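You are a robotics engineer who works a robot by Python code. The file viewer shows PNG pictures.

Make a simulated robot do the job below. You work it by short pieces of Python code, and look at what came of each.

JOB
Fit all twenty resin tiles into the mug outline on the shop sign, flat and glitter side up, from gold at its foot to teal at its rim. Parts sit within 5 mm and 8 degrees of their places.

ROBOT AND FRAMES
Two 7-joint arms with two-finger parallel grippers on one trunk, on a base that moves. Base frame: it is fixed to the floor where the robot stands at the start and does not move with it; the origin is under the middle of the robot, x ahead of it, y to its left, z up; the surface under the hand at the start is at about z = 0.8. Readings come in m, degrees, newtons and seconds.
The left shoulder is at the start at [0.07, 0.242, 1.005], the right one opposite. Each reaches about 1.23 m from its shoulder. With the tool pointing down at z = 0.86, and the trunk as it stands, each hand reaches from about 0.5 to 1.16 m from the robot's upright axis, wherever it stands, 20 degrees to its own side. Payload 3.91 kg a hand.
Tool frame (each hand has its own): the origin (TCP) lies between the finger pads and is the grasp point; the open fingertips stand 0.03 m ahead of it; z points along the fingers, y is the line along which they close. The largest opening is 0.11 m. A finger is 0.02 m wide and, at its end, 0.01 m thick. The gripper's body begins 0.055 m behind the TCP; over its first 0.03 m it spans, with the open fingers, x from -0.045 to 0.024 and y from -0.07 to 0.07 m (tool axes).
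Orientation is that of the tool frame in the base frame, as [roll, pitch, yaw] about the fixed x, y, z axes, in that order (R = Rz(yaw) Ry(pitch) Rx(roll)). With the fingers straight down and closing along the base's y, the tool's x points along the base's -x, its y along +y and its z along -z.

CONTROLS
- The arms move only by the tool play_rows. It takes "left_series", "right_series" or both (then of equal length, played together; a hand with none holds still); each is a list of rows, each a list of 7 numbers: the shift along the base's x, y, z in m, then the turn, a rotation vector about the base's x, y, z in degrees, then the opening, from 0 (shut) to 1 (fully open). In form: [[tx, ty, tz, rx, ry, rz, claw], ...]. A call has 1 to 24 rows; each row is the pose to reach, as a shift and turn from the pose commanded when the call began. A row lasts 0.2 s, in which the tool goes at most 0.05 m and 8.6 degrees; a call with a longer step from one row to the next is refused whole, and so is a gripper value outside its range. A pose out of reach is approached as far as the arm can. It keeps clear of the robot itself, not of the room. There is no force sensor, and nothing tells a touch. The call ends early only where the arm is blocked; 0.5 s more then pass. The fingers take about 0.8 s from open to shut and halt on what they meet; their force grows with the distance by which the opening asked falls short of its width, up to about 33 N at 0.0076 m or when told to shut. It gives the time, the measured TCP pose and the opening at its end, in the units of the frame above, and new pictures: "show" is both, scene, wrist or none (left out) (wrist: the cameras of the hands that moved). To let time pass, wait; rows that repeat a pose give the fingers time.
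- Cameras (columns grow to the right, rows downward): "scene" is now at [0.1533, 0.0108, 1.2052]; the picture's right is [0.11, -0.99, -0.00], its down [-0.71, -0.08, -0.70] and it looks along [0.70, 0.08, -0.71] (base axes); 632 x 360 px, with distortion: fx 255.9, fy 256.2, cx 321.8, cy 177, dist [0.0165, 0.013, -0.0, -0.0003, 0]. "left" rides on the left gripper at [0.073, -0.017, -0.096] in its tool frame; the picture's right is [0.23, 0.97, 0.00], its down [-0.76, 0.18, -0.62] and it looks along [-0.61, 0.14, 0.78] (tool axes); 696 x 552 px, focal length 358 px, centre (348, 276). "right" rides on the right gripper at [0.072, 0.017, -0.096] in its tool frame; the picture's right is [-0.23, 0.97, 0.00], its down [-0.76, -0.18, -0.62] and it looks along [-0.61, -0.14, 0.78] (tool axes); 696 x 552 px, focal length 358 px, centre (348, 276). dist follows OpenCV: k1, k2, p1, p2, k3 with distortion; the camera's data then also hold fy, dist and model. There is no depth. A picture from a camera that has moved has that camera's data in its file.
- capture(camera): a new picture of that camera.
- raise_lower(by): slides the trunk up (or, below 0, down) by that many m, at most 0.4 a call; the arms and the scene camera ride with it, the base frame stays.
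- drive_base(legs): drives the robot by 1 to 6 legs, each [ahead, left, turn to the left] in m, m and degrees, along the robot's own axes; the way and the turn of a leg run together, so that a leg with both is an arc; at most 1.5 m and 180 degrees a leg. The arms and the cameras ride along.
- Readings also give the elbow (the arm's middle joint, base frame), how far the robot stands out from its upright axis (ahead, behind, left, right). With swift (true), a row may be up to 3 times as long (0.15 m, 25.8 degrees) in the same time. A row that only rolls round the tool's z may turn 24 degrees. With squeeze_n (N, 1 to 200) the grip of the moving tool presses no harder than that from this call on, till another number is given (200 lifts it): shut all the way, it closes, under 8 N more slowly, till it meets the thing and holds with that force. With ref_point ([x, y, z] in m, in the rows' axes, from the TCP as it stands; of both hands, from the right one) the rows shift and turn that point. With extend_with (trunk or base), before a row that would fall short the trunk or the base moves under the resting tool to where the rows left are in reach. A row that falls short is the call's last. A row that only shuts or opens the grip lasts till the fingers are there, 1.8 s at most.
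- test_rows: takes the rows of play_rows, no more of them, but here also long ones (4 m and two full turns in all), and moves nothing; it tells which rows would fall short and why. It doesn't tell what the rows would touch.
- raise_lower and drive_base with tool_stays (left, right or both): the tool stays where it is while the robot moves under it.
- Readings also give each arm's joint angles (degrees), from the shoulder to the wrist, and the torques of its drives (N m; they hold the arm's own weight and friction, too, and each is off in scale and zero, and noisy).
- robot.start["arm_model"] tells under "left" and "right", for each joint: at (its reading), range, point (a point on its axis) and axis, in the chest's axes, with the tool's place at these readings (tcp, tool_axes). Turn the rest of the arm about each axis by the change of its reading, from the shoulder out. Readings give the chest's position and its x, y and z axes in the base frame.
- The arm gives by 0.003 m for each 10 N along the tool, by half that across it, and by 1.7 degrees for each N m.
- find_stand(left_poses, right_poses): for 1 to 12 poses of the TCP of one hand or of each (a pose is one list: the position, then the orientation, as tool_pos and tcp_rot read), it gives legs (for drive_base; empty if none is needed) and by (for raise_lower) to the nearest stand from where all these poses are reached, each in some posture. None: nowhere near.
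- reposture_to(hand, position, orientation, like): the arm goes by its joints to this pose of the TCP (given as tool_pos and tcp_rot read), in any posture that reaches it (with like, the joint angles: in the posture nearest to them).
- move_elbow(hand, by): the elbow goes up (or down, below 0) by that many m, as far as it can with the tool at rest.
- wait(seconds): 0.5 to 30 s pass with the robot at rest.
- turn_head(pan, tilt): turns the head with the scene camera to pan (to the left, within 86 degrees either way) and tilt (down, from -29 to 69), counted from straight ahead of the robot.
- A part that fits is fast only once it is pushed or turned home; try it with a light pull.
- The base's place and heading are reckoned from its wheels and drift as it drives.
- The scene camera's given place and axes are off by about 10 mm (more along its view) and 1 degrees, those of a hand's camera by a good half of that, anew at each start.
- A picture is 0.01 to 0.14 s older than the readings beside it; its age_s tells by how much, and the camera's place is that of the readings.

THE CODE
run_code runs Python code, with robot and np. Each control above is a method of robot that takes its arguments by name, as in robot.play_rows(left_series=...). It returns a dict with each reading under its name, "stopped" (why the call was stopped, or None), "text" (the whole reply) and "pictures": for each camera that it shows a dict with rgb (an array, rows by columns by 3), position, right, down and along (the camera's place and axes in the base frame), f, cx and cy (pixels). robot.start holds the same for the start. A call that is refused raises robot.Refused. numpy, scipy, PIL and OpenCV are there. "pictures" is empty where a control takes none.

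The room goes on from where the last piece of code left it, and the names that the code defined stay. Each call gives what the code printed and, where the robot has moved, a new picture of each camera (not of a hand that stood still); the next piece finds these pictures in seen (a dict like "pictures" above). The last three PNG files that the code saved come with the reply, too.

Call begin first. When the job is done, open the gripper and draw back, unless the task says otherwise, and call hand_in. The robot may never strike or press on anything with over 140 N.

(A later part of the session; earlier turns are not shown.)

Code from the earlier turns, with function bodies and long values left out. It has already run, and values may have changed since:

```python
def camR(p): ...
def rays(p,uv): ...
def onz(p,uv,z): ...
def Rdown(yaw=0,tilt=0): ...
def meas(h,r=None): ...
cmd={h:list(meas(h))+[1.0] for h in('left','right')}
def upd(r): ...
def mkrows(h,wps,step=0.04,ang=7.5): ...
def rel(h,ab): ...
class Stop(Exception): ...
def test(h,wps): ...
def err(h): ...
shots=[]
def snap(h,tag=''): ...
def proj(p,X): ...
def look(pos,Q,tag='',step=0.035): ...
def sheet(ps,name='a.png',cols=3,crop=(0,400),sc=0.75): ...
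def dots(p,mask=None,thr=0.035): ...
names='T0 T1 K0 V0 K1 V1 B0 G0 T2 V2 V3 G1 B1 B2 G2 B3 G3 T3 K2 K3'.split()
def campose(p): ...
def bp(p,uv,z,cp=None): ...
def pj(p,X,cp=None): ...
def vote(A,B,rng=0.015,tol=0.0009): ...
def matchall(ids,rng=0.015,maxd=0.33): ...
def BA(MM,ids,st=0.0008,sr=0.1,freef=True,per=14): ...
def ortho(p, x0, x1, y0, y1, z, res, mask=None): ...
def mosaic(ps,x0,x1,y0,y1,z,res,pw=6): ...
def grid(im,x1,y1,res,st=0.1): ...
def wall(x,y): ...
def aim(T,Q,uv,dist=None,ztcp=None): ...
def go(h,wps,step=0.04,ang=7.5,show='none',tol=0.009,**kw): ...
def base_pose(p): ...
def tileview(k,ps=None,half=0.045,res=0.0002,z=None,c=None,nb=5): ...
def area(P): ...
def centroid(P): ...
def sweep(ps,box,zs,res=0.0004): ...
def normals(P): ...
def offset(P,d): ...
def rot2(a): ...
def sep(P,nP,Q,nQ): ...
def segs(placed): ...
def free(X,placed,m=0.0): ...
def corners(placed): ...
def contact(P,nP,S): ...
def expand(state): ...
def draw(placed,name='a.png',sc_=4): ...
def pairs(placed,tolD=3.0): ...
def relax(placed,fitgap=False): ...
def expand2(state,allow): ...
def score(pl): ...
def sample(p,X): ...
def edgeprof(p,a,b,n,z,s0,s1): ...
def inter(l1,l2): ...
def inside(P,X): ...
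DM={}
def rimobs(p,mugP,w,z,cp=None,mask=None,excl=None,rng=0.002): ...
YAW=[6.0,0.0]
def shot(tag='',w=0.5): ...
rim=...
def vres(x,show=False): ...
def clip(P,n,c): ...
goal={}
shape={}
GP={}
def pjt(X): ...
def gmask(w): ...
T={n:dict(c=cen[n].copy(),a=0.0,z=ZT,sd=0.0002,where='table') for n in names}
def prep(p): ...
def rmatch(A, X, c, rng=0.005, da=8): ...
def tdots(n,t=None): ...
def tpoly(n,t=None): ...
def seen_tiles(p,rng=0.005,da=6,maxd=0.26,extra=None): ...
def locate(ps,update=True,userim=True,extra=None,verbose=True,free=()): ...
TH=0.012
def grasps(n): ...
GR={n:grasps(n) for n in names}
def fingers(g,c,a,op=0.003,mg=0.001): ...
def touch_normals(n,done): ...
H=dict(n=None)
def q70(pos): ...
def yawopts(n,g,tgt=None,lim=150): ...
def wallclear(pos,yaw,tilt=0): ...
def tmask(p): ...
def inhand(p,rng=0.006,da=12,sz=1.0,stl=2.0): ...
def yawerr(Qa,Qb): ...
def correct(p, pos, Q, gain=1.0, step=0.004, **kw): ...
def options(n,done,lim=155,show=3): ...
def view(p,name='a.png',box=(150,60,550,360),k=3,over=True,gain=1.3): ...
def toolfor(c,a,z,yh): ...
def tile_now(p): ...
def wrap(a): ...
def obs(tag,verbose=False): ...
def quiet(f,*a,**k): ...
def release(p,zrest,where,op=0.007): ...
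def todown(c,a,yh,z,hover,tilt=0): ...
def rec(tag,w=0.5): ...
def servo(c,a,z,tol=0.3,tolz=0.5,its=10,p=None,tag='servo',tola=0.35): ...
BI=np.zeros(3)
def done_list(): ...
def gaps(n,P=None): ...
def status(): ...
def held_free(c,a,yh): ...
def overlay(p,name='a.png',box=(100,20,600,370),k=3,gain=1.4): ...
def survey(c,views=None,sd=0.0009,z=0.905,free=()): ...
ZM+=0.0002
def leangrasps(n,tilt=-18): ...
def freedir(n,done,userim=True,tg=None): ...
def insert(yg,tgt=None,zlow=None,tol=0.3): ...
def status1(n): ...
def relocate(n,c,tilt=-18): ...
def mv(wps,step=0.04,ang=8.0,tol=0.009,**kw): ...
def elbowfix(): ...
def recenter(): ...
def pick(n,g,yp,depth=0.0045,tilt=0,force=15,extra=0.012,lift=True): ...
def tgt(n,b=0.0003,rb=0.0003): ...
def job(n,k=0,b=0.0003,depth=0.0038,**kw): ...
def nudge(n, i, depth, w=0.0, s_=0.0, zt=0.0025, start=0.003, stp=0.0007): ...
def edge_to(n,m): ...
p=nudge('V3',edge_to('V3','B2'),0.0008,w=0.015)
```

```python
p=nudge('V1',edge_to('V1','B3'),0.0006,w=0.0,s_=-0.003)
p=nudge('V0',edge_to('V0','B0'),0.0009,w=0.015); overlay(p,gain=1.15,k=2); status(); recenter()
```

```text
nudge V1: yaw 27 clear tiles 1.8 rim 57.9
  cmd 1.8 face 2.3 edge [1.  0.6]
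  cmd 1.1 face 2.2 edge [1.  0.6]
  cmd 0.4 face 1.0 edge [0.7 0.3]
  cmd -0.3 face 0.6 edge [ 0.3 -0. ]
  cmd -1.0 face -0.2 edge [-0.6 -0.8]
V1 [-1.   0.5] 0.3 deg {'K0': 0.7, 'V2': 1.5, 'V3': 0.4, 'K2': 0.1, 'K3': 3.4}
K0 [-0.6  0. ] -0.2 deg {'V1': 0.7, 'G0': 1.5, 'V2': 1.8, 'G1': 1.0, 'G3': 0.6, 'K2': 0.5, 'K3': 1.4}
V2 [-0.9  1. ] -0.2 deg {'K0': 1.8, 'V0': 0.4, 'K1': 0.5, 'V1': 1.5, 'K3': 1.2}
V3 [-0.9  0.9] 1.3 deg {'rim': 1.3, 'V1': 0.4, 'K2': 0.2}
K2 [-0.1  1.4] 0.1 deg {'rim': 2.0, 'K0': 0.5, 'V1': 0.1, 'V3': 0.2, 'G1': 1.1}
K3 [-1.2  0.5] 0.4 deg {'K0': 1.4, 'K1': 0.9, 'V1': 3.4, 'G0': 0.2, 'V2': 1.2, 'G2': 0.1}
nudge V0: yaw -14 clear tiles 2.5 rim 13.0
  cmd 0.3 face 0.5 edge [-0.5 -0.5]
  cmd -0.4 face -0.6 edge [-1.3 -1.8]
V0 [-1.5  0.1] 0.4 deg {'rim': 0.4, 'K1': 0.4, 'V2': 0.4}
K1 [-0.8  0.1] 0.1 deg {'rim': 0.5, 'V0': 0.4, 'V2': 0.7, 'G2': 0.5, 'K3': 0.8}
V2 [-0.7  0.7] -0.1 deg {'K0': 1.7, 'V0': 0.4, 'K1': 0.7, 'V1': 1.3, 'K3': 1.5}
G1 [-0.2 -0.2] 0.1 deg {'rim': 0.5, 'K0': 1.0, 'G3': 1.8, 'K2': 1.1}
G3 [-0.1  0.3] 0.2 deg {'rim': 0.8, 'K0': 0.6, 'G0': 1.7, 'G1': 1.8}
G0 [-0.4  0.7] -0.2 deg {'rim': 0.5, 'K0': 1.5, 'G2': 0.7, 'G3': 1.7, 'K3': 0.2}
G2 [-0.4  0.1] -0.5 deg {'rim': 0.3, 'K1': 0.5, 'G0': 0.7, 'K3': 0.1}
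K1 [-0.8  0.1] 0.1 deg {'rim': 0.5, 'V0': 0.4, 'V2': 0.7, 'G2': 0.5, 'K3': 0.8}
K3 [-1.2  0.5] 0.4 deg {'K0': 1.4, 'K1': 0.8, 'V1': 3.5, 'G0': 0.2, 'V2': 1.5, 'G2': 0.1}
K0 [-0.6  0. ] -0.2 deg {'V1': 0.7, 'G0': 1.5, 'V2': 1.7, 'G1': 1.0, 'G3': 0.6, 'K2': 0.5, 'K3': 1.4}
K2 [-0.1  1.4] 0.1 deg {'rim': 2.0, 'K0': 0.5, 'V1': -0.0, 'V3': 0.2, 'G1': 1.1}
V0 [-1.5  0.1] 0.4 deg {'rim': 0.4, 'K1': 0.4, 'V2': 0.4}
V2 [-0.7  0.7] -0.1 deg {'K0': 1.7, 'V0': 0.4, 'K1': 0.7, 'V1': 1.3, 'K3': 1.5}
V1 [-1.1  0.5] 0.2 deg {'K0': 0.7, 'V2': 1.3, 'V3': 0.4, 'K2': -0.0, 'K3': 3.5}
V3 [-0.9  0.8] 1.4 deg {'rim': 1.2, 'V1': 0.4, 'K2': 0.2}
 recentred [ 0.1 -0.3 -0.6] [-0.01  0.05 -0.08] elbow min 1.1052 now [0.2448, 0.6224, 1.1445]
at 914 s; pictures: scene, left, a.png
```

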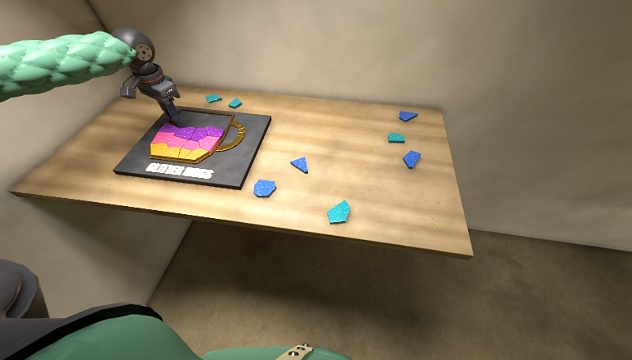

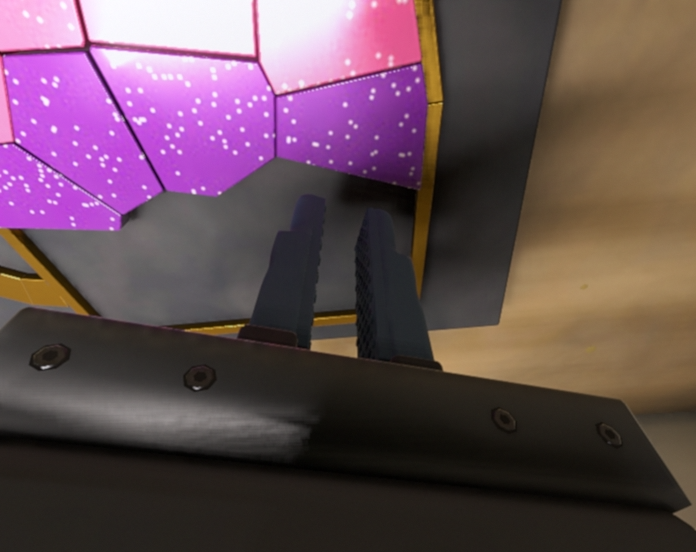

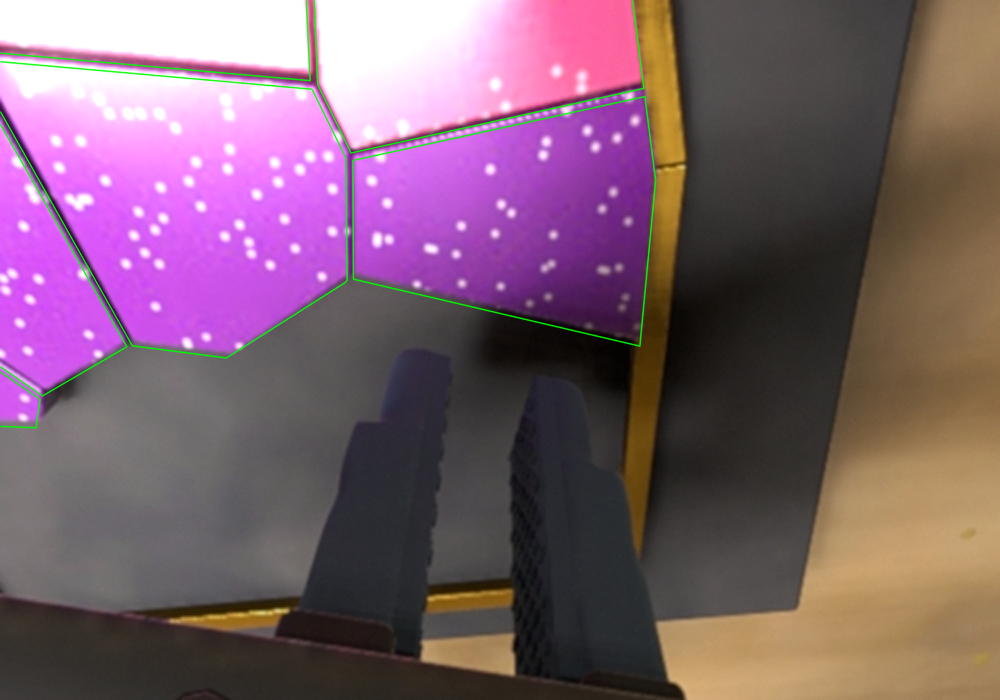

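```python
p=relocate('B0',(0.745,-0.07)); options('B0',done_list()); recenter()
```

```text
lean grasp (np.float64(2.0), np.float64(0.2), np.float64(18.0), 32)
turn by (np.float64(1.0), np.int64(0))
 pre [ 0.   0.1 -0.1]
 at grasp [[0.8, 0.2, -0.2]]
 width 0.0638 expected 0.0647
 in hand 30/33 rms 0.26 change [ 0.34  0.66  0.32 -0.15 -0.12  0.15] depth 9.11 tilt [-17.75   0.19] w 0.0638
 in hand 29/33 rms 0.27 change [ 0.01 -0.   -0.    0.03 -0.03  0.04] depth 9.10 tilt [-17.69   0.2 ] w 0.0638
 view [(371, [0.0, 0.0, 0.0], 0)] {}
 servo: [[0.4, -0.7, 4.8], [-0.5, 1.4, 1.3], [0.3, -0.2, 0.8], [0.3, -0.6, 0.1]] ang -0.05 tilt [-0.3  0.2] sd [0.5 0.5 0.5]
 view [(375, [0.0, 0.0, 0.0], 0)] {'B0': (29, [-0.1, -0.3, -0.1, -0.6, -0.1, -0.1])}
  B0 edge 1 vert q 1.00 s 0.0 w 50 yaw -40->-104 q7 80 wall 212 free False
  B0 edge 2 vert q 1.00 s 0.0 w 48 yaw -91->-156 q7 131 wall 231 free False
  B0 edge 1 vert q 1.00 s 0.0 w 50 yaw -220->76 q7 144 wall 197 free False
 recentred [ 0.5 -0.   0.5] [-0.08  0.07  0.08] elbow min 1.0647 now [0.5845, 0.3967, 1.1255]
at 946 s; pictures: scene, left, b.png
```

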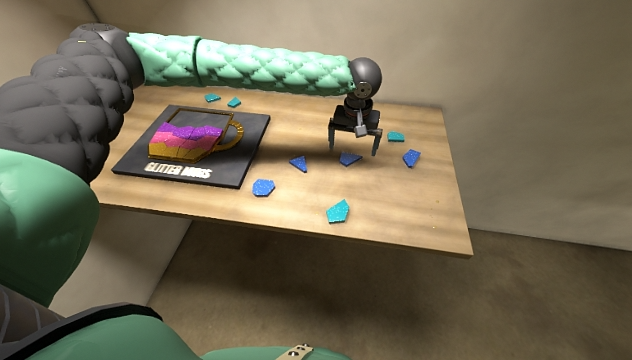

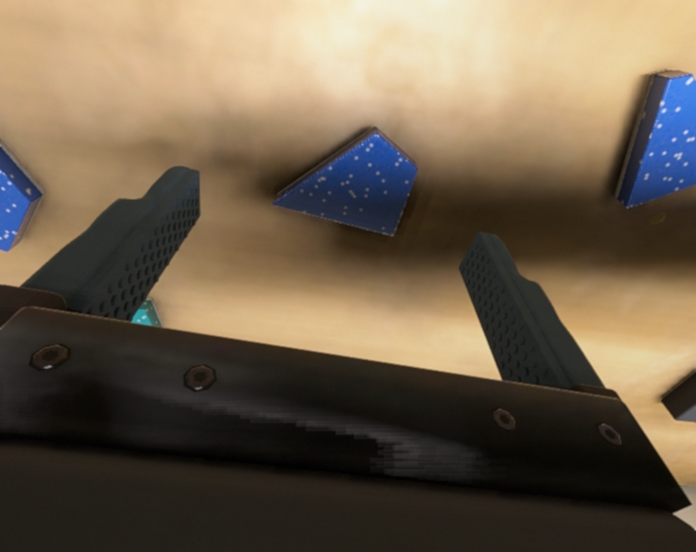

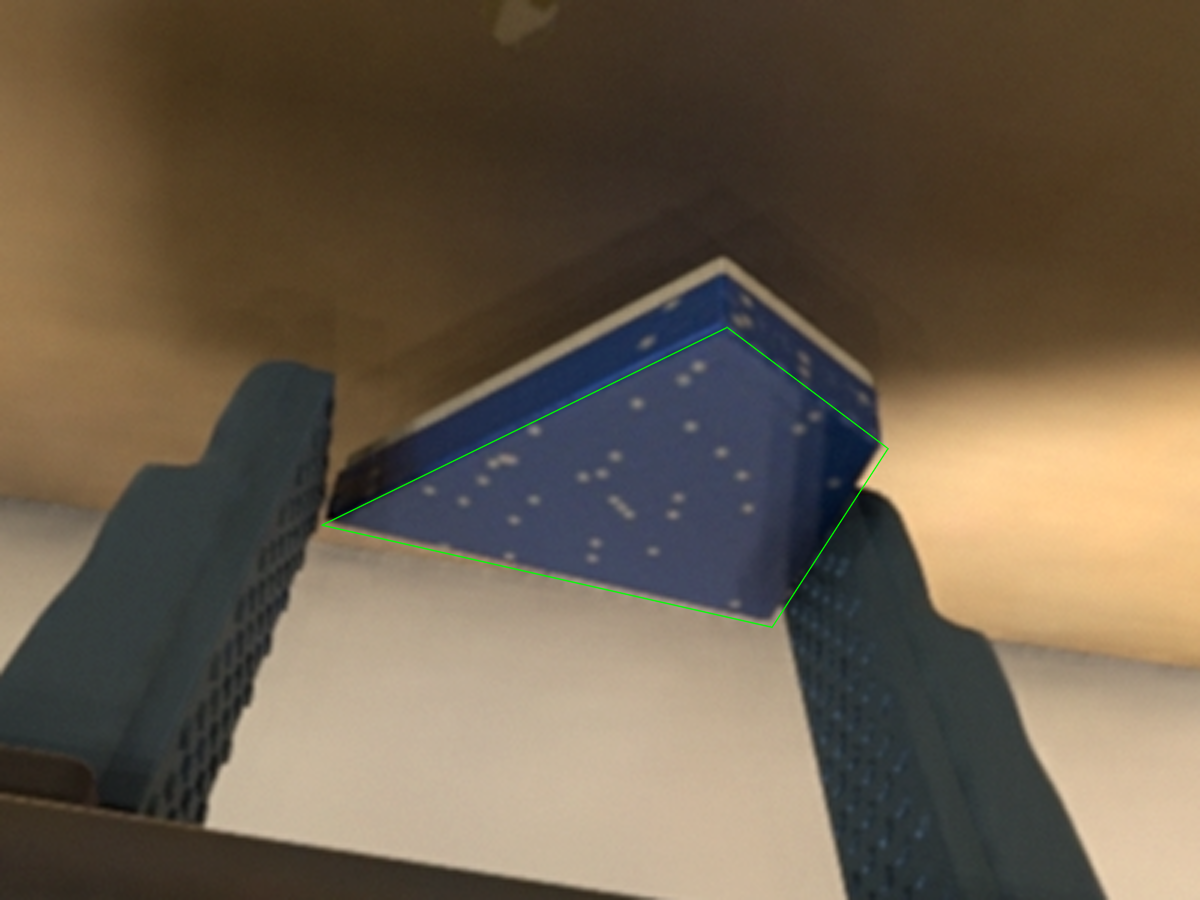

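```python
p=job('B0',b=0.0010)
```

```text
B0 edge 1 vert q 1.00 s 0.0 w 50 yaw -40->-104 q7 80 wall 212 free False
 pre [0.  0.6 0.2]
 at grasp [[0.2, -0.2, 0.0]]
 width 0.0495 expected 0.0505
 in hand 32/33 rms 0.27 change [ 0.37  0.34 -0.55 -0.42  0.21  0.16] depth 3.50 tilt [-0.15  0.43] w 0.0495
 target shift [-0.8 -0.1] {'rim': 0.9, 'V0': 1.8, 'V2': 0.6}
B0: fingers free False, low 4.7, dir [ 0.87 -0.5 ] off 3.6 gap 2.4
 in hand 30/33 rms 0.25 change [ 0.05 -0.04 -0.08 -0.03 -0.12  0.02] depth 3.41 tilt [0.01 0.33] w 0.0495
 view [(380, [0.1, 0.0, -0.2], 39)] {'G2': (26, [-0.2, 0.1, 0.0]), 'K1': (19, [0.1, 0.1, 0.4]), 'T0': (17, [0.2, 0.2, -0.1]), 'V0': (17, [0.2, 0.1, -0.0]), 'V2': (17, [-0.1, 0.2, 0.0])}
 hover: [[-2.3, -0.0, 1.9], [-1.4, 0.4, -0.1], [-0.5, 0.8, -0.8], [-0.2, -0.1, -0.6], [-0.2, -0.1, 0.7]] ang 0.13 tilt [ 0.3 -0.3] sd [0.1  0.09 0.1 ]
 gaps at hover {'rim': 2.8, 'V2': 2.1}
 low: [[3.9, -2.0, 0.4], [0.7, -0.6, 0.5], [0.6, -0.3, -0.1], [-0.4, -0.4, -0.3], [-0.4, -0.5, 0.3], [-0.4, -0.4, 0.2], [-0.5, -0.4, 0.4], [0.3, -0.1, -0.3], [0.3, 0.1, 0.1]] ang -0.15 tilt [ 0.3 -0.2] sd [0.09 0.09 0.1 ]
 gaps at release {'rim': 0.8, 'V0': 2.0, 'V2': 1.3}
 view [(394, [0.6, 0.5, -1.1], 33)] {'B0': (20, [-0.1, 0.0, -0.4, 0.2, -0.3, 0.1]), 'K3': (23, [-0.0, -0.1, -0.3]), 'T0': (23, [-0.1, -0.1, -0.2]), 'V0': (28, [-0.1, -0.1, 0.0]), 'V2': (46, [-0.1, -0.1, 0.0])}
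B0 [-0.6 -0. ] -0.5 deg {'rim': 0.7, 'V0': 1.7, 'V2': 1.2}
V0 [-1.5  0.2] 0.4 deg {'rim': 0.3, 'K1': 0.3, 'B0': 1.7, 'V2': 0.7}
V2 [-1.2  0.8] 0.4 deg {'K0': 1.4, 'V0': 0.7, 'K1': 0.7, 'V1': 1.5, 'B0': 1.2, 'K3': 1.0}
 recentred [-0.7 -0.1 -0.3] [ 0.1  -0.07 -0.08] elbow min 1.1145 now [0.2576, 0.6225, 1.1598]
at 982 s; pictures: scene, left, a.png
```

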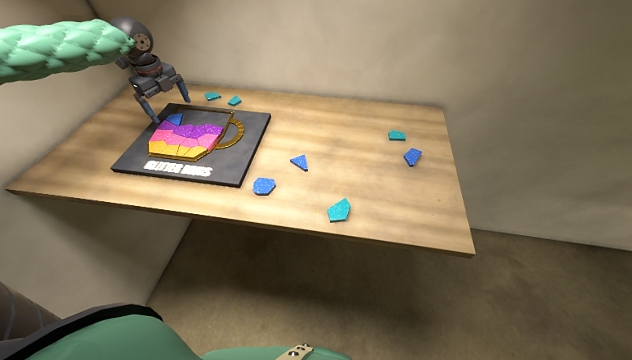

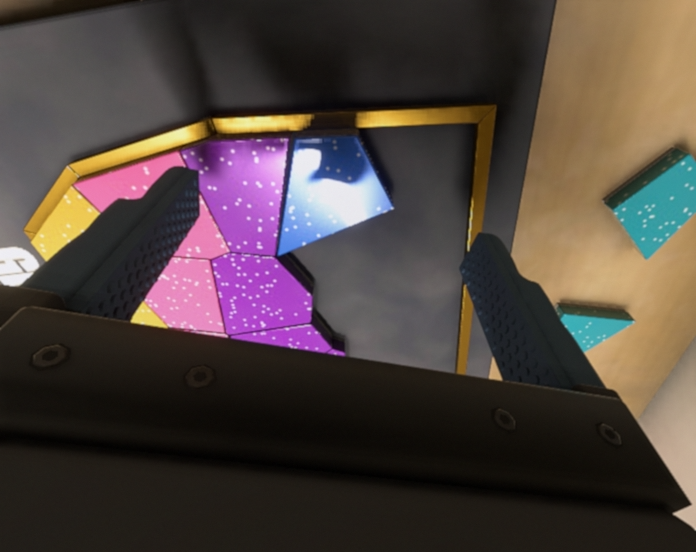

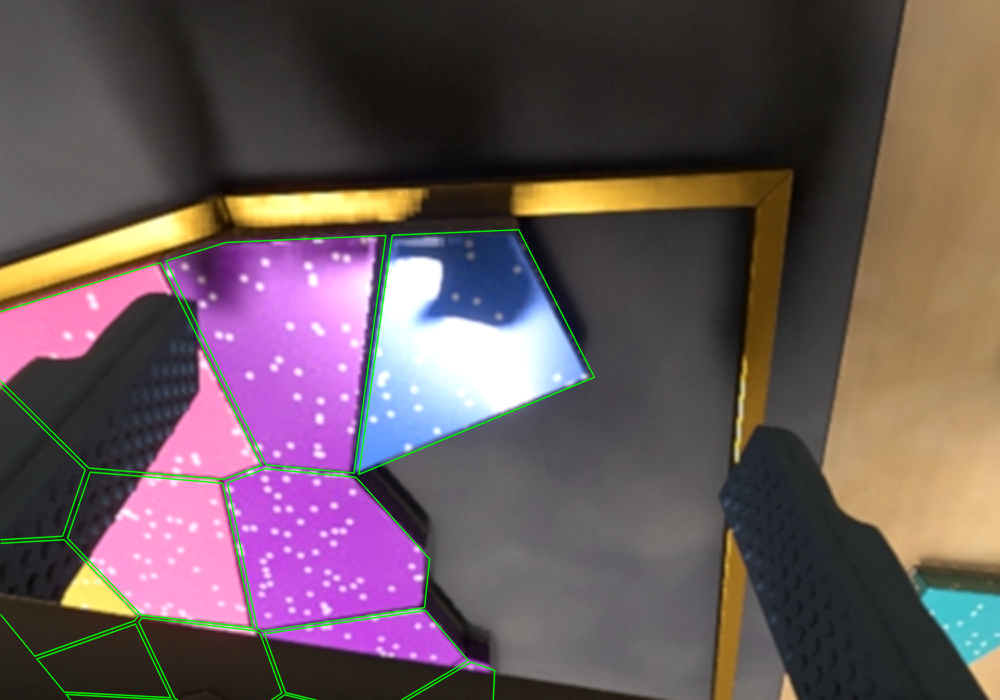

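```python
p=job('B1',b=0.0010,depth=0.004)
```

```text
B1 edge 0 vert q 0.70 s -10.0 w 39 yaw -200->24 q7 120 wall 169 free False
 pre [ 0.  -0.  -0.1]
 at grasp [[0.1, 0.2, -0.9], [-0.3, -0.1, 0.1]]
 width 0.0383 expected 0.0386
 in hand 28/31 rms 0.19 change [-0.46  0.04  0.23 -0.15 -0.14  0.06] depth 4.43 tilt [-0.14 -0.06] w 0.0383
 target shift [-1.  -0.1] {'V0': 2.7, 'B0': 1.0, 'V2': 0.9}
B1: fingers free False, low 5.6, dir [ 0.95 -0.31] off 2.4 gap 2.4
 in hand 27/31 rms 0.21 change [-0.    0.01  0.06  0.14 -0.04 -0.02] depth 4.41 tilt [-0.13 -0.04] w 0.0383
 view [(400, [-1.0, -0.4, 0.3], 23)] {'B0': (26, [0.1, 0.0, 0.0]), 'K1': (16, [-0.1, -0.0, -0.2]), 'V0': (31, [0.0, 0.0, 0.0]), 'V2': (26, [0.2, 0.1, 0.3])}
 hover: [[1.8, 1.1, 2.5], [1.2, 0.7, -0.4], [0.5, 0.2, 0.4]] ang -0.10 tilt [ 0.4 -0.3] sd [0.11 0.12 0.11]
 gaps at hover {'B0': 2.6, 'V2': 2.8}
 low: [[1.4, -2.7, 0.9], [-0.1, -0.6, 0.1], [-0.3, -0.6, 0.5], [-0.5, 0.2, 0.3], [-0.5, 0.2, 0.3], [-0.5, 0.2, 0.0], [-0.6, 0.3, 0.1], [-0.5, 0.1, 0.5], [0.5, 0.3, 0.8], [0.4, 0.3, 0.0], [1.0, 0.2, -0.2]] ang 0.34 tilt [-0.3  0.1] sd [0.11 0.12 0.1 ]
 gaps at release {'V0': 3.8, 'B0': 1.3, 'V2': 2.1}
 view [(414, [0.1, 0.1, -0.6], 36)] {'B0': (32, [0.3, -0.6, 0.7]), 'B1': (29, [0.3, -0.3, -0.1, 0.4, 0.5, -0.3]), 'K1': (18, [0.1, -0.0, 0.0]), 'V0': (30, [0.1, -0.0, -0.0]), 'V2': (29, [0.1, -0.1, 0.0])}
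B1 [ 0.5 -0.1] 0.3 deg {'B0': 1.2, 'V2': 2.3}
B0 [-0.5 -0.5] 0.4 deg {'rim': 1.2, 'V0': 2.4, 'V2': 1.4, 'B1': 1.2}
V2 [-1.2  0.7] 0.5 deg {'K0': 1.4, 'V0': 0.7, 'K1': 0.7, 'V1': 1.4, 'B0': 1.4, 'B1': 2.3, 'K3': 1.0}
 recentred [0.2 0.1 0.4] [-0.07 -0.04  0.04] elbow min 1.0909 now [0.2771, 0.6179, 1.1465]
at 1025 s; pictures: scene, left, a.png
```

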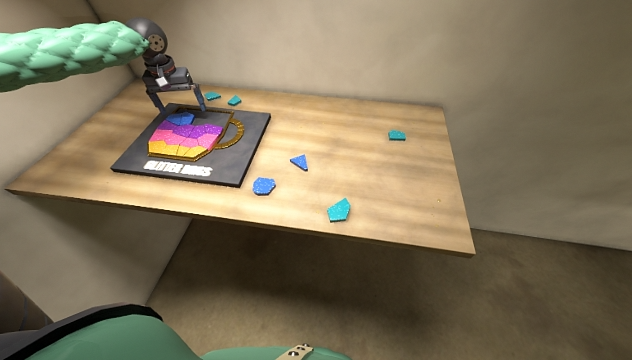

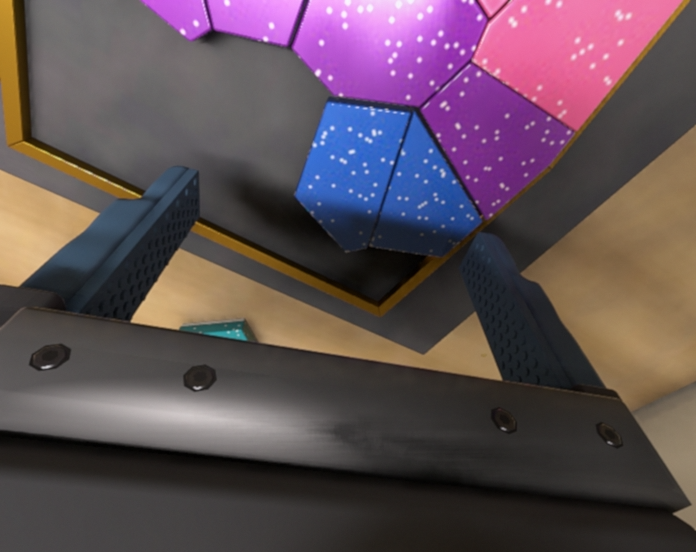

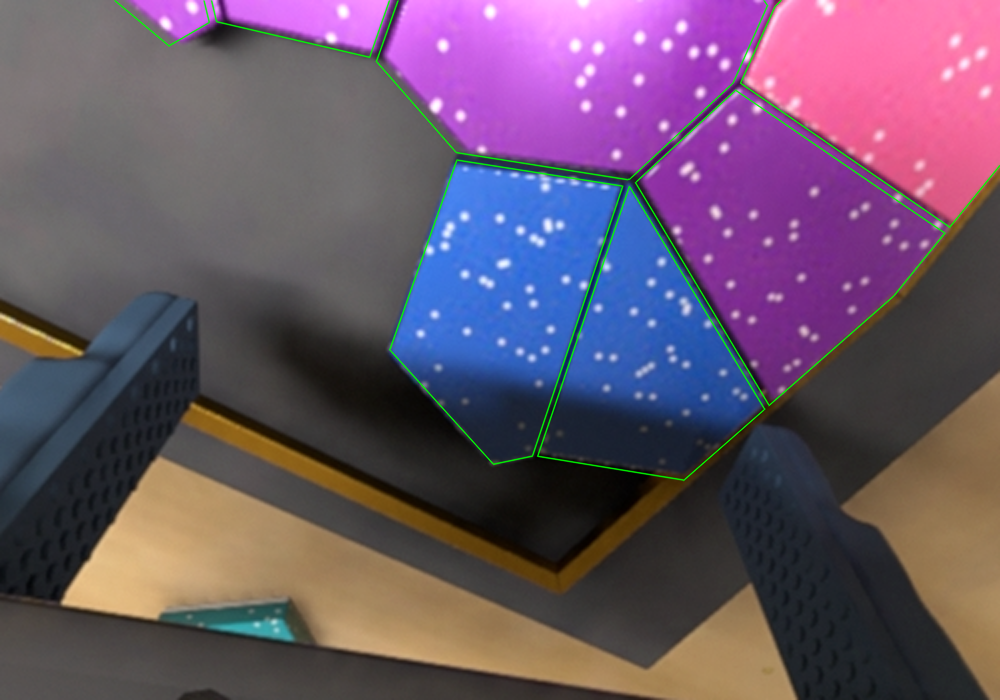

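```python
def servo(c,a,z,tol=0.3,tolz=0.5,its=16,p=None,tag='servo',tola=0.35):
    log=[]
    for it in range(its+1):
        p=p or obs(tag); X,an,tl_=tile_now(p); e=(X-np.r_[c,z])*1000; ea=np.degrees(wrap(an-a)); log.append(e.round(1).tolist())
        if (np.linalg.norm(e[:2])<tol+0.035*it and abs(e[2])<tolz+0.02*it and abs(ea)<tola+0.01*it) or it==its:
            print(f' {tag}:',log,'ang %.2f'%ea,'tilt',tl_.round(1),'sd',p['sd'].round(2)); return p
        pos,Q,y=toolfor(c,a,z,YAW[0]); w=correct(p,pos,Q,gain=0.6 if it<2 else 0.3,step=0.0015)
        b=p['T'][0]-cmd['left'][0]; BI[:]=np.clip(BI+0.28*(b-BI),-0.001,0.001); w['p']=pos-BI
        mv([w]); p=None
MG=0.0016
def insert(yg,tgt=None,zlow=None,tol=0.3,offs=None,dorelease=True):
    n=H['n']; c,a=tgt or goal[n]; dn=done_list(); fr=held_free(c,a,yg); dep=0.03-H['t'][2]
    zl=ZM+(max(0.0008,dep+0.0013-0.007) if fr else dep+MG) if zlow is None else zlow
    d,off,gp=offs or freedir(n,dn,userim=zl-ZM<0.0062,tg=(c,a)); fr2=held_free(c+d*off,a,yg); assert fr2 or not fr
    zh=ZM+TH+0.003; print(f'{n}: fingers free {fr}, low {1000*(zl-ZM):.1f}, dir {d.round(2)} off {off*1000:.1f} gap {gp*1000:.1f}')
    assert wallclear(toolfor(c,a,zl,yg)[0],yg)>0.02
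    BI[:]=0; todown(c+d*off,a,yg,zh,0.002); p=obs('hover '+n)
    p=servo(c+d*off,a,zh,tol=0.6 if gp>0.0018 else 0.35,tolz=0.9,p=p,tag='hover')
    X,an,_=tile_now(p); print(' gaps at hover',gaps(n,shape[n]@rot2(an).T+X[:2]))
    t0,Q0=H['t'].copy(),H['Q']
    pos,Q,y=toolfor(c+d*off,a,zl+0.0008,YAW[0]); mv([dict(p=np.r_[cmd['left'][0][:2],pos[2]-BI[2]],step=0.0012)]); p=obs('low '+n)
    ch=np.linalg.norm(H['t']-t0)*1000,np.degrees((H['Q']*Q0.inv()).magnitude()); dz=(tile_now(p)[0][2]-zl)*1000
    if ch[0]>0.7 or ch[1]>1.5 or dz>2.6:
        print(' TOUCHED on the way down',ch,dz); mv([dict(p=cmd['left'][0]+[0,0,zh-zl],step=0.003)]); raise Stop('touched')
    p=servo(c,a,zl,p=p,tag='low',tol=tol); X,an,_=tile_now(p); print(' gaps at release',gaps(n,shape[n]@rot2(an).T+X[:2]))
    for m in gaps(n,shape[n]@rot2(an).T+X[:2]):
        if m!='rim': T[m]['sd']=0.0005
    if dorelease: p=release(p,ZM,'mug'); status1(n)
    return p
p=nudge('B0',edge_to('B0','T0'),0.0012,w=0.0)
p=nudge('B1',edge_to('B1','T2'),0.0010,w=0.008)
p=job('B3',b=0.0010,depth=0.0038)
```

```text
nudge B0: yaw 27 clear tiles 2.6 rim -2.7
  cmd 0.3 face 0.0 edge [-1.8 -2.4]
B0 [-2.6  0.3] 1.0 deg {'rim': 0.2, 'V0': 0.8, 'V2': 0.2, 'B1': 2.4}
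V0 [-2.1  0.1] 1.2 deg {'rim': 0.2, 'K1': -0.4, 'B0': 0.8, 'V2': 0.4}
V2 [-1.2  0.7] 0.5 deg {'K0': 1.4, 'V0': 0.4, 'K1': 0.7, 'V1': 1.4, 'B0': 0.2, 'B1': 2.3, 'K3': 1.0}
B1 [ 0.5 -0. ] 0.3 deg {'B0': 2.4, 'V2': 2.3}
nudge B1: yaw -15 clear tiles 2.0 rim 7.3
clock: 1038.4
left_tool_pos: [0.7875, 0.4724, 0.8637]
left_tcp_rot: [-179.8, 0.1, 164.7]
left_width: 0.0105
left_joint angles: [69.3, 75.4, -78.1, 95.0, 84.4, -82.0, 4.6]
left_joint torques: [17.07, 11.94, 7.51, 1.91, -0.23, 0.42, 0.12]
left_elbow: [0.3062, 0.607, 1.1272]
right_tool_pos: [0.7231, -0.7131, 1.1509]
right_tcp_rot: [-179.9, -0.1, 9.7]
right_width: 0.11
right_joint angles: [82.9, 77.1, -63.5, 106.5, -85.9, 108.9, 19.8]
right_joint torques: [32.06, 9.14, 14.09, 0.82, 0.07, 0.04, 0.11]
right_elbow: [0.289, -0.9072, 1.1792]
left joints allow a turn about the tool's z of: [170.0, -160.0]
trunk travel left (down, up): [-0.626, 0.314]
robot x, y, heading: [0.0693, -0.1466, -0.3]
stands out: [0.77, 0.27, 0.833, 0.849]
chest position: [0.0732, -0.1499, 1.1795]
chest axes: [[1.0, -0.0048, -0.0053], [0.0048, 1.0, 0.0014], [0.0053, -0.0014, 1.0]]
head pan, tilt: [15.1, 49.9]
Traceback (most recent call last):
  File "code68", line 32, in <module>
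    p=nudge('B1',edge_to('B1','T2'),0.0010,w=0.008)
  File "code63", line 14, in nudge
    mv([dict(p=at(d0,z)-b,step=0.003)]); d=cur+0.0008
    ~~^^^^^^^^^^^^^^^^^^^^^^^^^^^^^^^^^
  File "code51", line 28, in mv
    if ep>tol or er>3: print(r['text']); raise Stop(f'off: ep {ep:.4f} er {er:.2f}')
                                         ^^^^^^^^^^^^^^^^^^^^^^^^^^^^^^^^^^^^^^^^^^^
Stop: off: ep 0.0104 er 0.25
at 1038 s; pictures: scene, left
```

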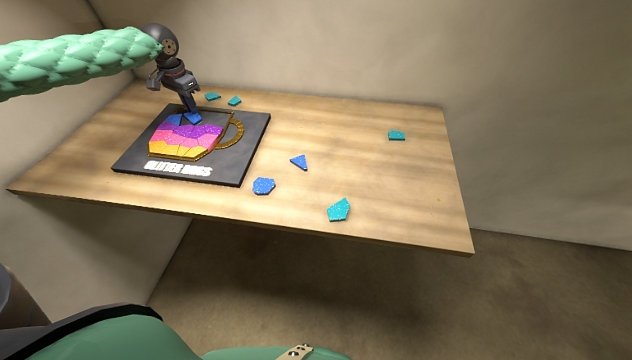

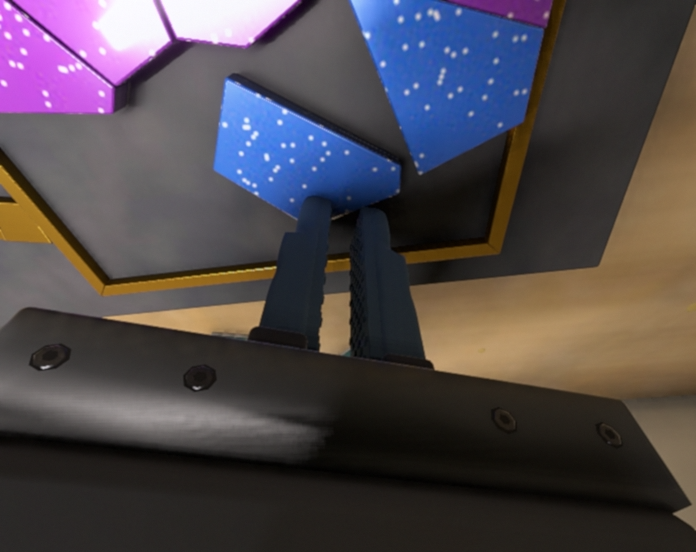

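```python
c=cmd['left'][0]; mv([dict(p=np.r_[c[:2],0.868],step=0.004),dict(p=np.r_[c[:2],0.895],step=0.008)],tol=0.02)
p=shot('look'); print([(s_['id'],s_['tag'],s_['w'],s_['tp']) for s_ in shots[-6:]])
sheet(shots[-6:],cols=3,sc=0.8,crop=(0,380))
```

```text
[(414, 'released B1', 0.1098, array([0.7587, 0.4756, 0.8844])), (415, 'n', 0.0684, array([0.7743, 0.5243, 0.8647])), (416, 'n', 0.0246, array([0.7713, 0.5237, 0.8588])), (417, 'n', 0.0, array([0.7755, 0.5245, 0.88  ])), (418, 'n', 0.0102, array([0.7878, 0.4715, 0.8672])), (419, 'look', 0.0098, array([0.7879, 0.4724, 0.8949]))]
at 1041 s; pictures: scene, left, a.png
```

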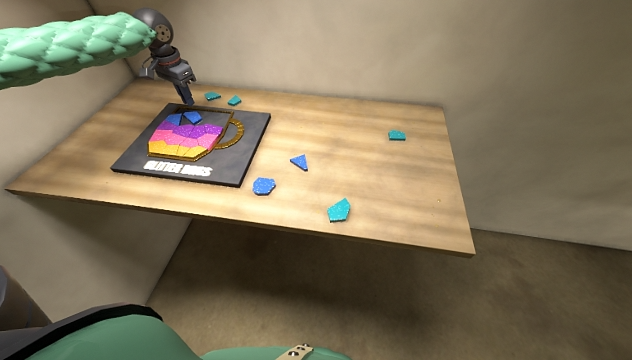

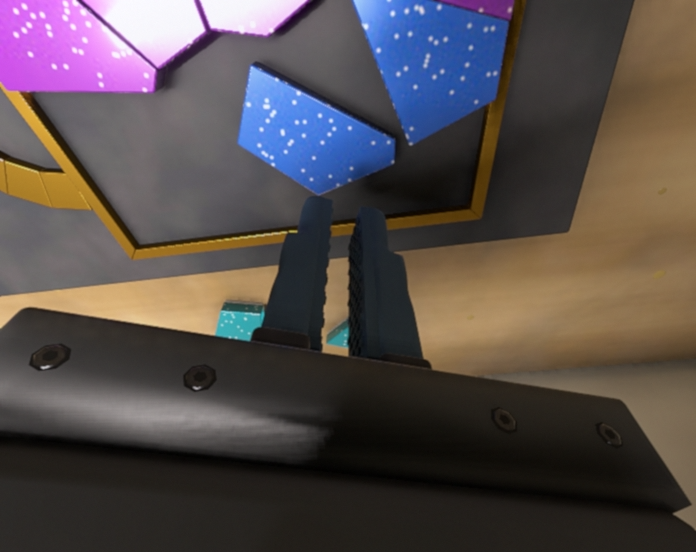

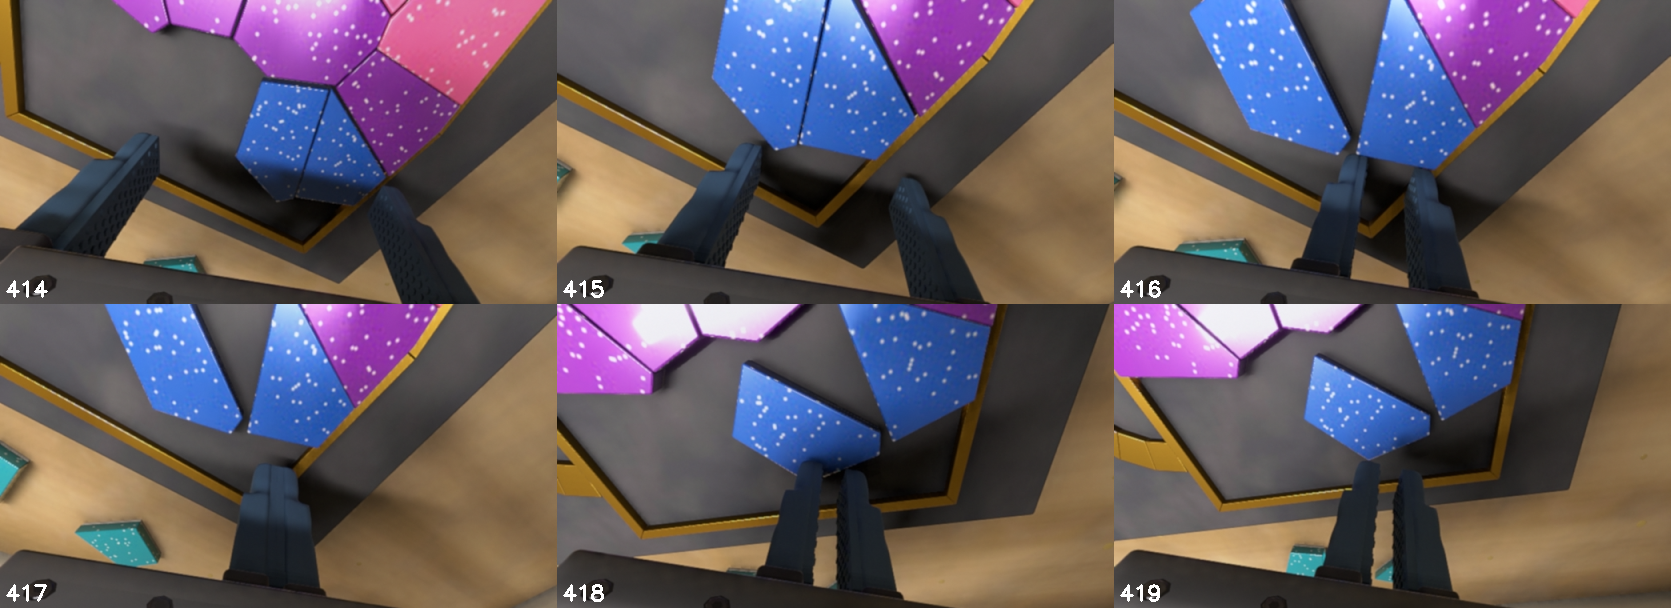

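```python
def refind(n,p,c,z):
    prep(p); X=bp(p,p['dots'],z)[:,:2]; best=(0,)
    for a in np.radians(np.arange(0,360,6)):
        r=rmatch(DM[n]@rot2(a).T,X,np.array(c),rng=0.03,da=2)
        if r is not None and len(r[0])>best[0]: best=(len(r[0]),r)
    i,j=best[1]; A=DM[n][i];B=X[j]; k=((A-A.mean(0))@[1,1j]).conj()@((B-B.mean(0))@[1,1j]); a=np.angle(k)
    T[n].update(a=a,c=B.mean(0)-rot2(a)@A.mean(0),z=z,sd=0.002); print(n,best[0],'of',len(DM[n]),T[n]['c'],np.degrees(wrap(a-goal[n][1])))
refind('B1',shots[-1],(0.765,0.46),ZM)
mv([dict(g=1.0,n=3)],squeeze_n=200)
ps,U=survey((0.73,0.46),sd=0.0008,free=done_list(),z=0.915,views=[-15,70,-100])
def options(n,done,lim=155,show=3):
    out=[]; done=[m for m in done if m!=n]
    for g in GR[n]:
        for yp,yg,m in yawopts(n,g,lim=lim):
            pos=np.r_[T[n]['c']+rot2(T[n]['a'])@g['c'],0.838]; wc=wallclear(pos,yp)
            Fs=fingers(g,T[n]['c'],T[n]['a'],op=0.007)
            if any(sep(Fp,normals(Fp),tpoly(m_),normals(tpoly(m_)))<0.002 for Fp in Fs for m_ in names if m_!=n and np.linalg.norm(T[m_]['c']-T[n]['c'])<0.12): continue
            fr=not(g['hit']&set(done)); out.append((g['q']+0.35*fr-0.3*(m>135)-2*(wc<0.012),g,yp,yg,m,wc,fr))
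    out.sort(key=lambda o:-o[0]); sh=set()
    for o in out:
        if (o[1]['i'],round(o[2]),round(o[3])) in sh or len(sh)>=show: continue
        sh.add((o[1]['i'],round(o[2]),round(o[3]))); print(f"  {n} edge {o[1]['i']} {o[1]['kind']} q {o[1]['q']:.2f} s {o[1]['s']} w {o[1]['w']*1000:.0f} yaw {o[2]:.0f}->{o[3]:.0f} q7 {o[4]} wall {o[5]*1000:.0f} free {o[6]}")
    return out
options('B1',done_list(),show=6);
def nudge(n,i,depth,w=0.0,s_=0.0,zt=0.0025,start=0.003,stp=0.0006):
    P=GP[n]; nr=normals(P)[i]; e=P[(i+1)%len(P)]-P[i]; m=(P[i]+P[(i+1)%len(P)])/2+e/np.linalg.norm(e)*s_
    y=np.degrees(np.arctan2(nr[1],nr[0])); y=min((y+360*k for k in(-1,0,1)),key=lambda v:abs(v+25)); Q=Rdown(y)
    cur=max((tpoly(n)[[i,(i+1)%len(P)]]-m)@nr); d0=max(cur,0)+start
    at=lambda d,z:np.r_[m+nr*(0.010+d),z+0.03]
    Fp=(at(d0,0)+Q.apply([(a,b,0) for a,b in((-.011,-.012-w/2),(.011,-.012-w/2),(.011,.012+w/2),(-.011,.012+w/2))]))[:,:2]; Fp=Fp if area(Fp)>0 else Fp[::-1]
    cl=min(sep(Fp,normals(Fp),tpoly(k),normals(tpoly(k))) for k in done_list()); rc=inside(rim['P'],Fp).min(); print(f'nudge {n}: yaw {y:.0f} clear tiles {cl*1000:.1f} rim {rc*1000:.1f}'); assert cl>0.0008
    z=ZM-TH+(zt if rc>0.002 else 0.0068); c=cmd['left'][0]
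    mv([dict(p=np.r_[c[:2],max(c[2],0.885)],step=0.01),dict(p=at(d0,0.855),yaw=y,tilt=0),dict(g=w/0.11),dict(n=3)],squeeze_n=200)
    p=shot('n'); assert abs(p['w']-w)<0.003,p['w']
    mv([dict(p=at(d0,ZM+0.004),step=0.008,n=3)])
    p=shot('n'); U=locate(p,verbose=False); assert n in U; b=p['T'][0]-cmd['left'][0]; b=np.clip(b*0.4,-0.001,0.001)
    mv([dict(p=at(d0,z)-b,step=0.003)],tol=0.004); d=cur+0.001
    while True:
        mv([dict(p=at(d,z)-b,step=0.001,n=2)])
        for k in done_list():
            if np.linalg.norm(T[k]['c']-T[n]['c'])<0.075: T[k]['sd']=0.0008 if k==n else 0.0004
        p=shot('n'); U=locate(p,verbose=False); face=((p['T'][0]+p['T'][1].apply([0.01,0,0.03]))[:2]-m)@nr; ed=(tpoly(n)[[i,(i+1)%len(P)]]-m)@nr
        print(f'  cmd {d*1000:.1f} face {face*1000:.1f} edge',(ed*1000).round(1))
        if n not in U or ed.mean()<-depth+0.0002 or d<-depth-0.0006 or face-d>0.0013: break
        d-=stp
    mv([dict(p=at(d+0.003,z)-b,step=0.002),dict(p=at(d+0.003,0.855),step=0.006)]); p=shot('n'); locate(p,verbose=False); status1(n); return p
```

```text
B1 30 of 31 [0.7649 0.4595] 37.47926586758657
 view [(420, [0.2, -0.4, -0.1], 57), (421, [0.6, -0.2, 0.2], 20), (422, [-0.2, 0.3, -0.1], 34)] {'B0': (92, [0.0, 0.0, -0.0, 0.1, 0.2, -0.1]), 'B1': (86, [0.1, -0.0, 0.0, 0.3, 0.2, -0.2]), 'G0': (23, [0.3, -0.6, 0.6, 0.6, -0.0, -0.2]), 'G2': (51, [0.1, -0.7, 0.8, 0.1, 0.1, -0.0]), 'K0': (21, [-0.3, 0.1, -0.1, 0.3, 0.1, -0.0]), 'K1': (52, [-0.4, -0.4, 0.6, 0.1, -0.1, 0.1]), 'K2': (35, [-0.5, -0.3, 0.1, 0.2, 0.1, -0.4]), 'K3': (50, [0.2, -0.3, 0.4, 0.2, -0.1, -0.3]), 'V0': (86, [-0.1, -0.1, -0.2, 0.1, -0.0, -0.0]), 'V1': (53, [0.0, 0.2, 0.0, 0.4, -0.0, -0.1]), 'V2': (144, [-0.4, -0.4, -0.0, 0.2, 0.0, -0.2]), 'V3': (61, [-0.1, 0.3, -0.1, 0.5, 0.4, -0.1])}
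G1 [-0.2 -0.2] 0.1 deg {'rim': 0.5, 'K0': 0.8, 'G3': 1.8, 'K2': 0.7}
G3 [-0.1  0.3] 0.2 deg {'rim': 0.8, 'K0': 0.3, 'G0': 1.0, 'G1': 1.8}
G0 [-0.   0.1] 0.4 deg {'rim': 0.6, 'K0': 0.7, 'G2': 0.8, 'G3': 1.0, 'K3': 0.5}
G2 [-0.4 -0.4] 0.4 deg {'rim': 0.3, 'K1': 0.3, 'G0': 0.8, 'K3': 0.5}
K1 [-1.2 -0.2] 1.1 deg {'rim': 0.3, 'V0': 0.3, 'V2': 0.8, 'G2': 0.3, 'K3': 0.7}
K3 [-0.8  0.2] 0.9 deg {'K0': 1.1, 'K1': 0.7, 'V1': 3.0, 'G0': 0.5, 'V2': 0.2, 'G2': 0.5}
K0 [-0.9  0.1] -0.4 deg {'V1': 0.9, 'G0': 0.7, 'V2': 1.0, 'G1': 0.8, 'G3': 0.3, 'K2': 0.6, 'K3': 1.1}
K2 [-0.6  1.1] 0.1 deg {'rim': 1.5, 'K0': 0.6, 'V1': 0.6, 'V3': 0.6, 'G1': 0.7}
V0 [-2.2 -0. ] 1.0 deg {'rim': 0.3, 'K1': 0.3, 'B0': 0.8, 'V2': 0.8}
V2 [-1.6  0.4] 0.5 deg {'K0': 1.0, 'V0': 0.8, 'K1': 0.8, 'V1': 1.0, 'B0': 0.6, 'K3': 0.2}
V1 [-1.1  0.6] 0.2 deg {'K0': 0.9, 'V2': 1.0, 'V3': 0.3, 'K2': 0.6, 'K3': 3.0}
V3 [-1.   1.1] 1.3 deg {'rim': 1.5, 'V1': 0.3, 'K2': 0.6}
B0 [-2.7  0.2] 0.8 deg {'rim': 0.4, 'V0': 0.8, 'V2': 0.6}
B1 [ 15.8 -13. ] 37.5 deg {}
  B1 edge 1 vert q 0.87 s 0.0 w 68 yaw -22->-60 q7 33 wall 147 free False
  B1 edge 0 slant q 0.55 s 0.0 w 38 yaw -118->-156 q7 128 wall 145 free False
  B1 edge 0 slant q 0.55 s 0.0 w 38 yaw 62->24 q7 90 wall 136 free False
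  B1 edge 2 slant q 0.49 s -2.0 w 38 yaw 53->15 q7 81 wall 140 free False
  B1 edge 2 slant q 0.49 s -2.0 w 38 yaw -127->-165 q7 137 wall 151 free False
at 1055 s; pictures: scene, left
```

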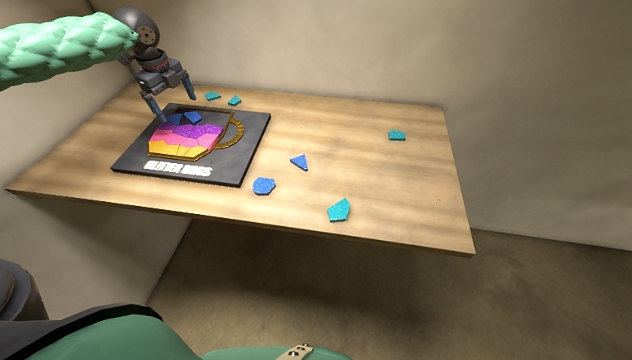

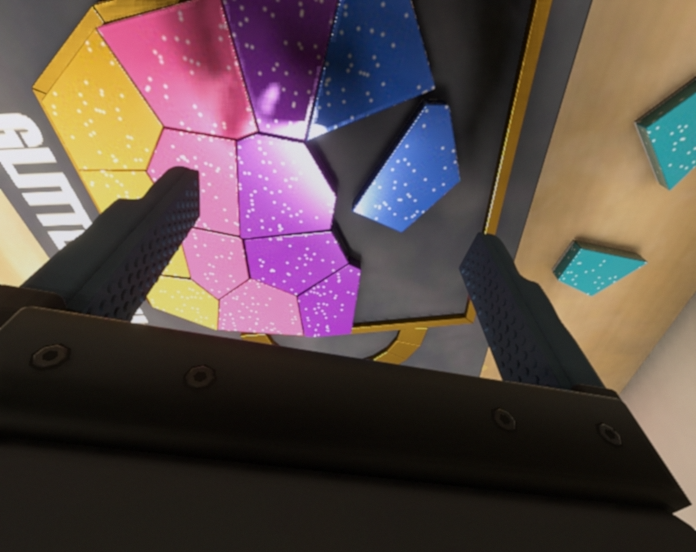

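```python
p=job('B1',b=0.0011,depth=0.0038)
```

```text
B1 edge 1 vert q 0.87 s 0.0 w 68 yaw -22->-60 q7 33 wall 147 free False
 pre [0.1 0.  0. ]
 at grasp [[-0.0, -0.8, -0.9], [-0.1, -1.1, -1.8], [-0.1, 0.3, -0.6], [-0.5, 0.9, -0.6]]
 width 0.0678 expected 0.0684
 in hand 29/31 rms 0.16 change [-0.83  0.42  0.15  0.03  0.12 -0.25] depth 4.92 tilt [ 0.23 -0.07] w 0.0678
 target shift [-1.1 -0.1] {'V0': 2.7, 'B0': 1.7, 'V2': 1.4}
B1: fingers free False, low 6.5, dir [ 0.95 -0.31] off 1.6 gap 2.4
 hover: [[-0.6, -0.0, 1.9], [0.3, 0.1, -0.5]] ang 0.04 tilt [0.2 0. ] sd [0.09 0.08 0.09]
 gaps at hover {'B0': 2.8, 'V2': 2.6}
 low: [[1.7, 0.2, -0.3], [0.4, -0.4, -0.9], [0.1, 0.1, -0.8], [0.1, 0.1, -0.8], [0.1, 0.1, -0.5]] ang 0.11 tilt [-0.2 -0.1] sd [0.09 0.08 0.09]
 gaps at release {'V0': 2.6, 'B0': 1.5, 'V2': 1.2}
 view [(437, [0.1, -0.0, -0.2], 46)] {'B0': (31, [0.2, 0.0, -0.1]), 'B1': (28, [-0.7, -0.3, -0.6, 0.1, 0.0, -0.1]), 'K0': (21, [-0.0, 0.1, 0.0]), 'K3': (24, [-0.2, -0.0, -0.2]), 'V0': (13, [0.1, 0.2, -0.3]), 'V2': (33, [0.2, -0.8, -0.9]), 'V3': (31, [0.1, -0.1, -0.0])}
B1 [-1.6 -0.3] -0.4 deg {'V0': 2.3, 'B0': 1.3, 'V2': 0.8}
V0 [-1.9  0. ] 0.9 deg {'rim': 0.3, 'K1': 0.6, 'B0': 0.8, 'V2': 1.3, 'B1': 2.3}
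B0 [-2.4  0.2] 0.8 deg {'rim': 0.3, 'V0': 0.8, 'V2': 1.0, 'B1': 1.3}
V2 [-1.2 -0.2] 0.0 deg {'K0': 0.8, 'V0': 1.3, 'K1': 1.3, 'V1': 0.5, 'B0': 1.0, 'B1': 0.8, 'K3': 0.7}
 recentred [-0.1  0.1 -0.8] [ 0.08  0.09 -0.05] elbow min 1.1162 now [0.2652, 0.6192, 1.1334]
at 1083 s; pictures: scene, left, a.png
```

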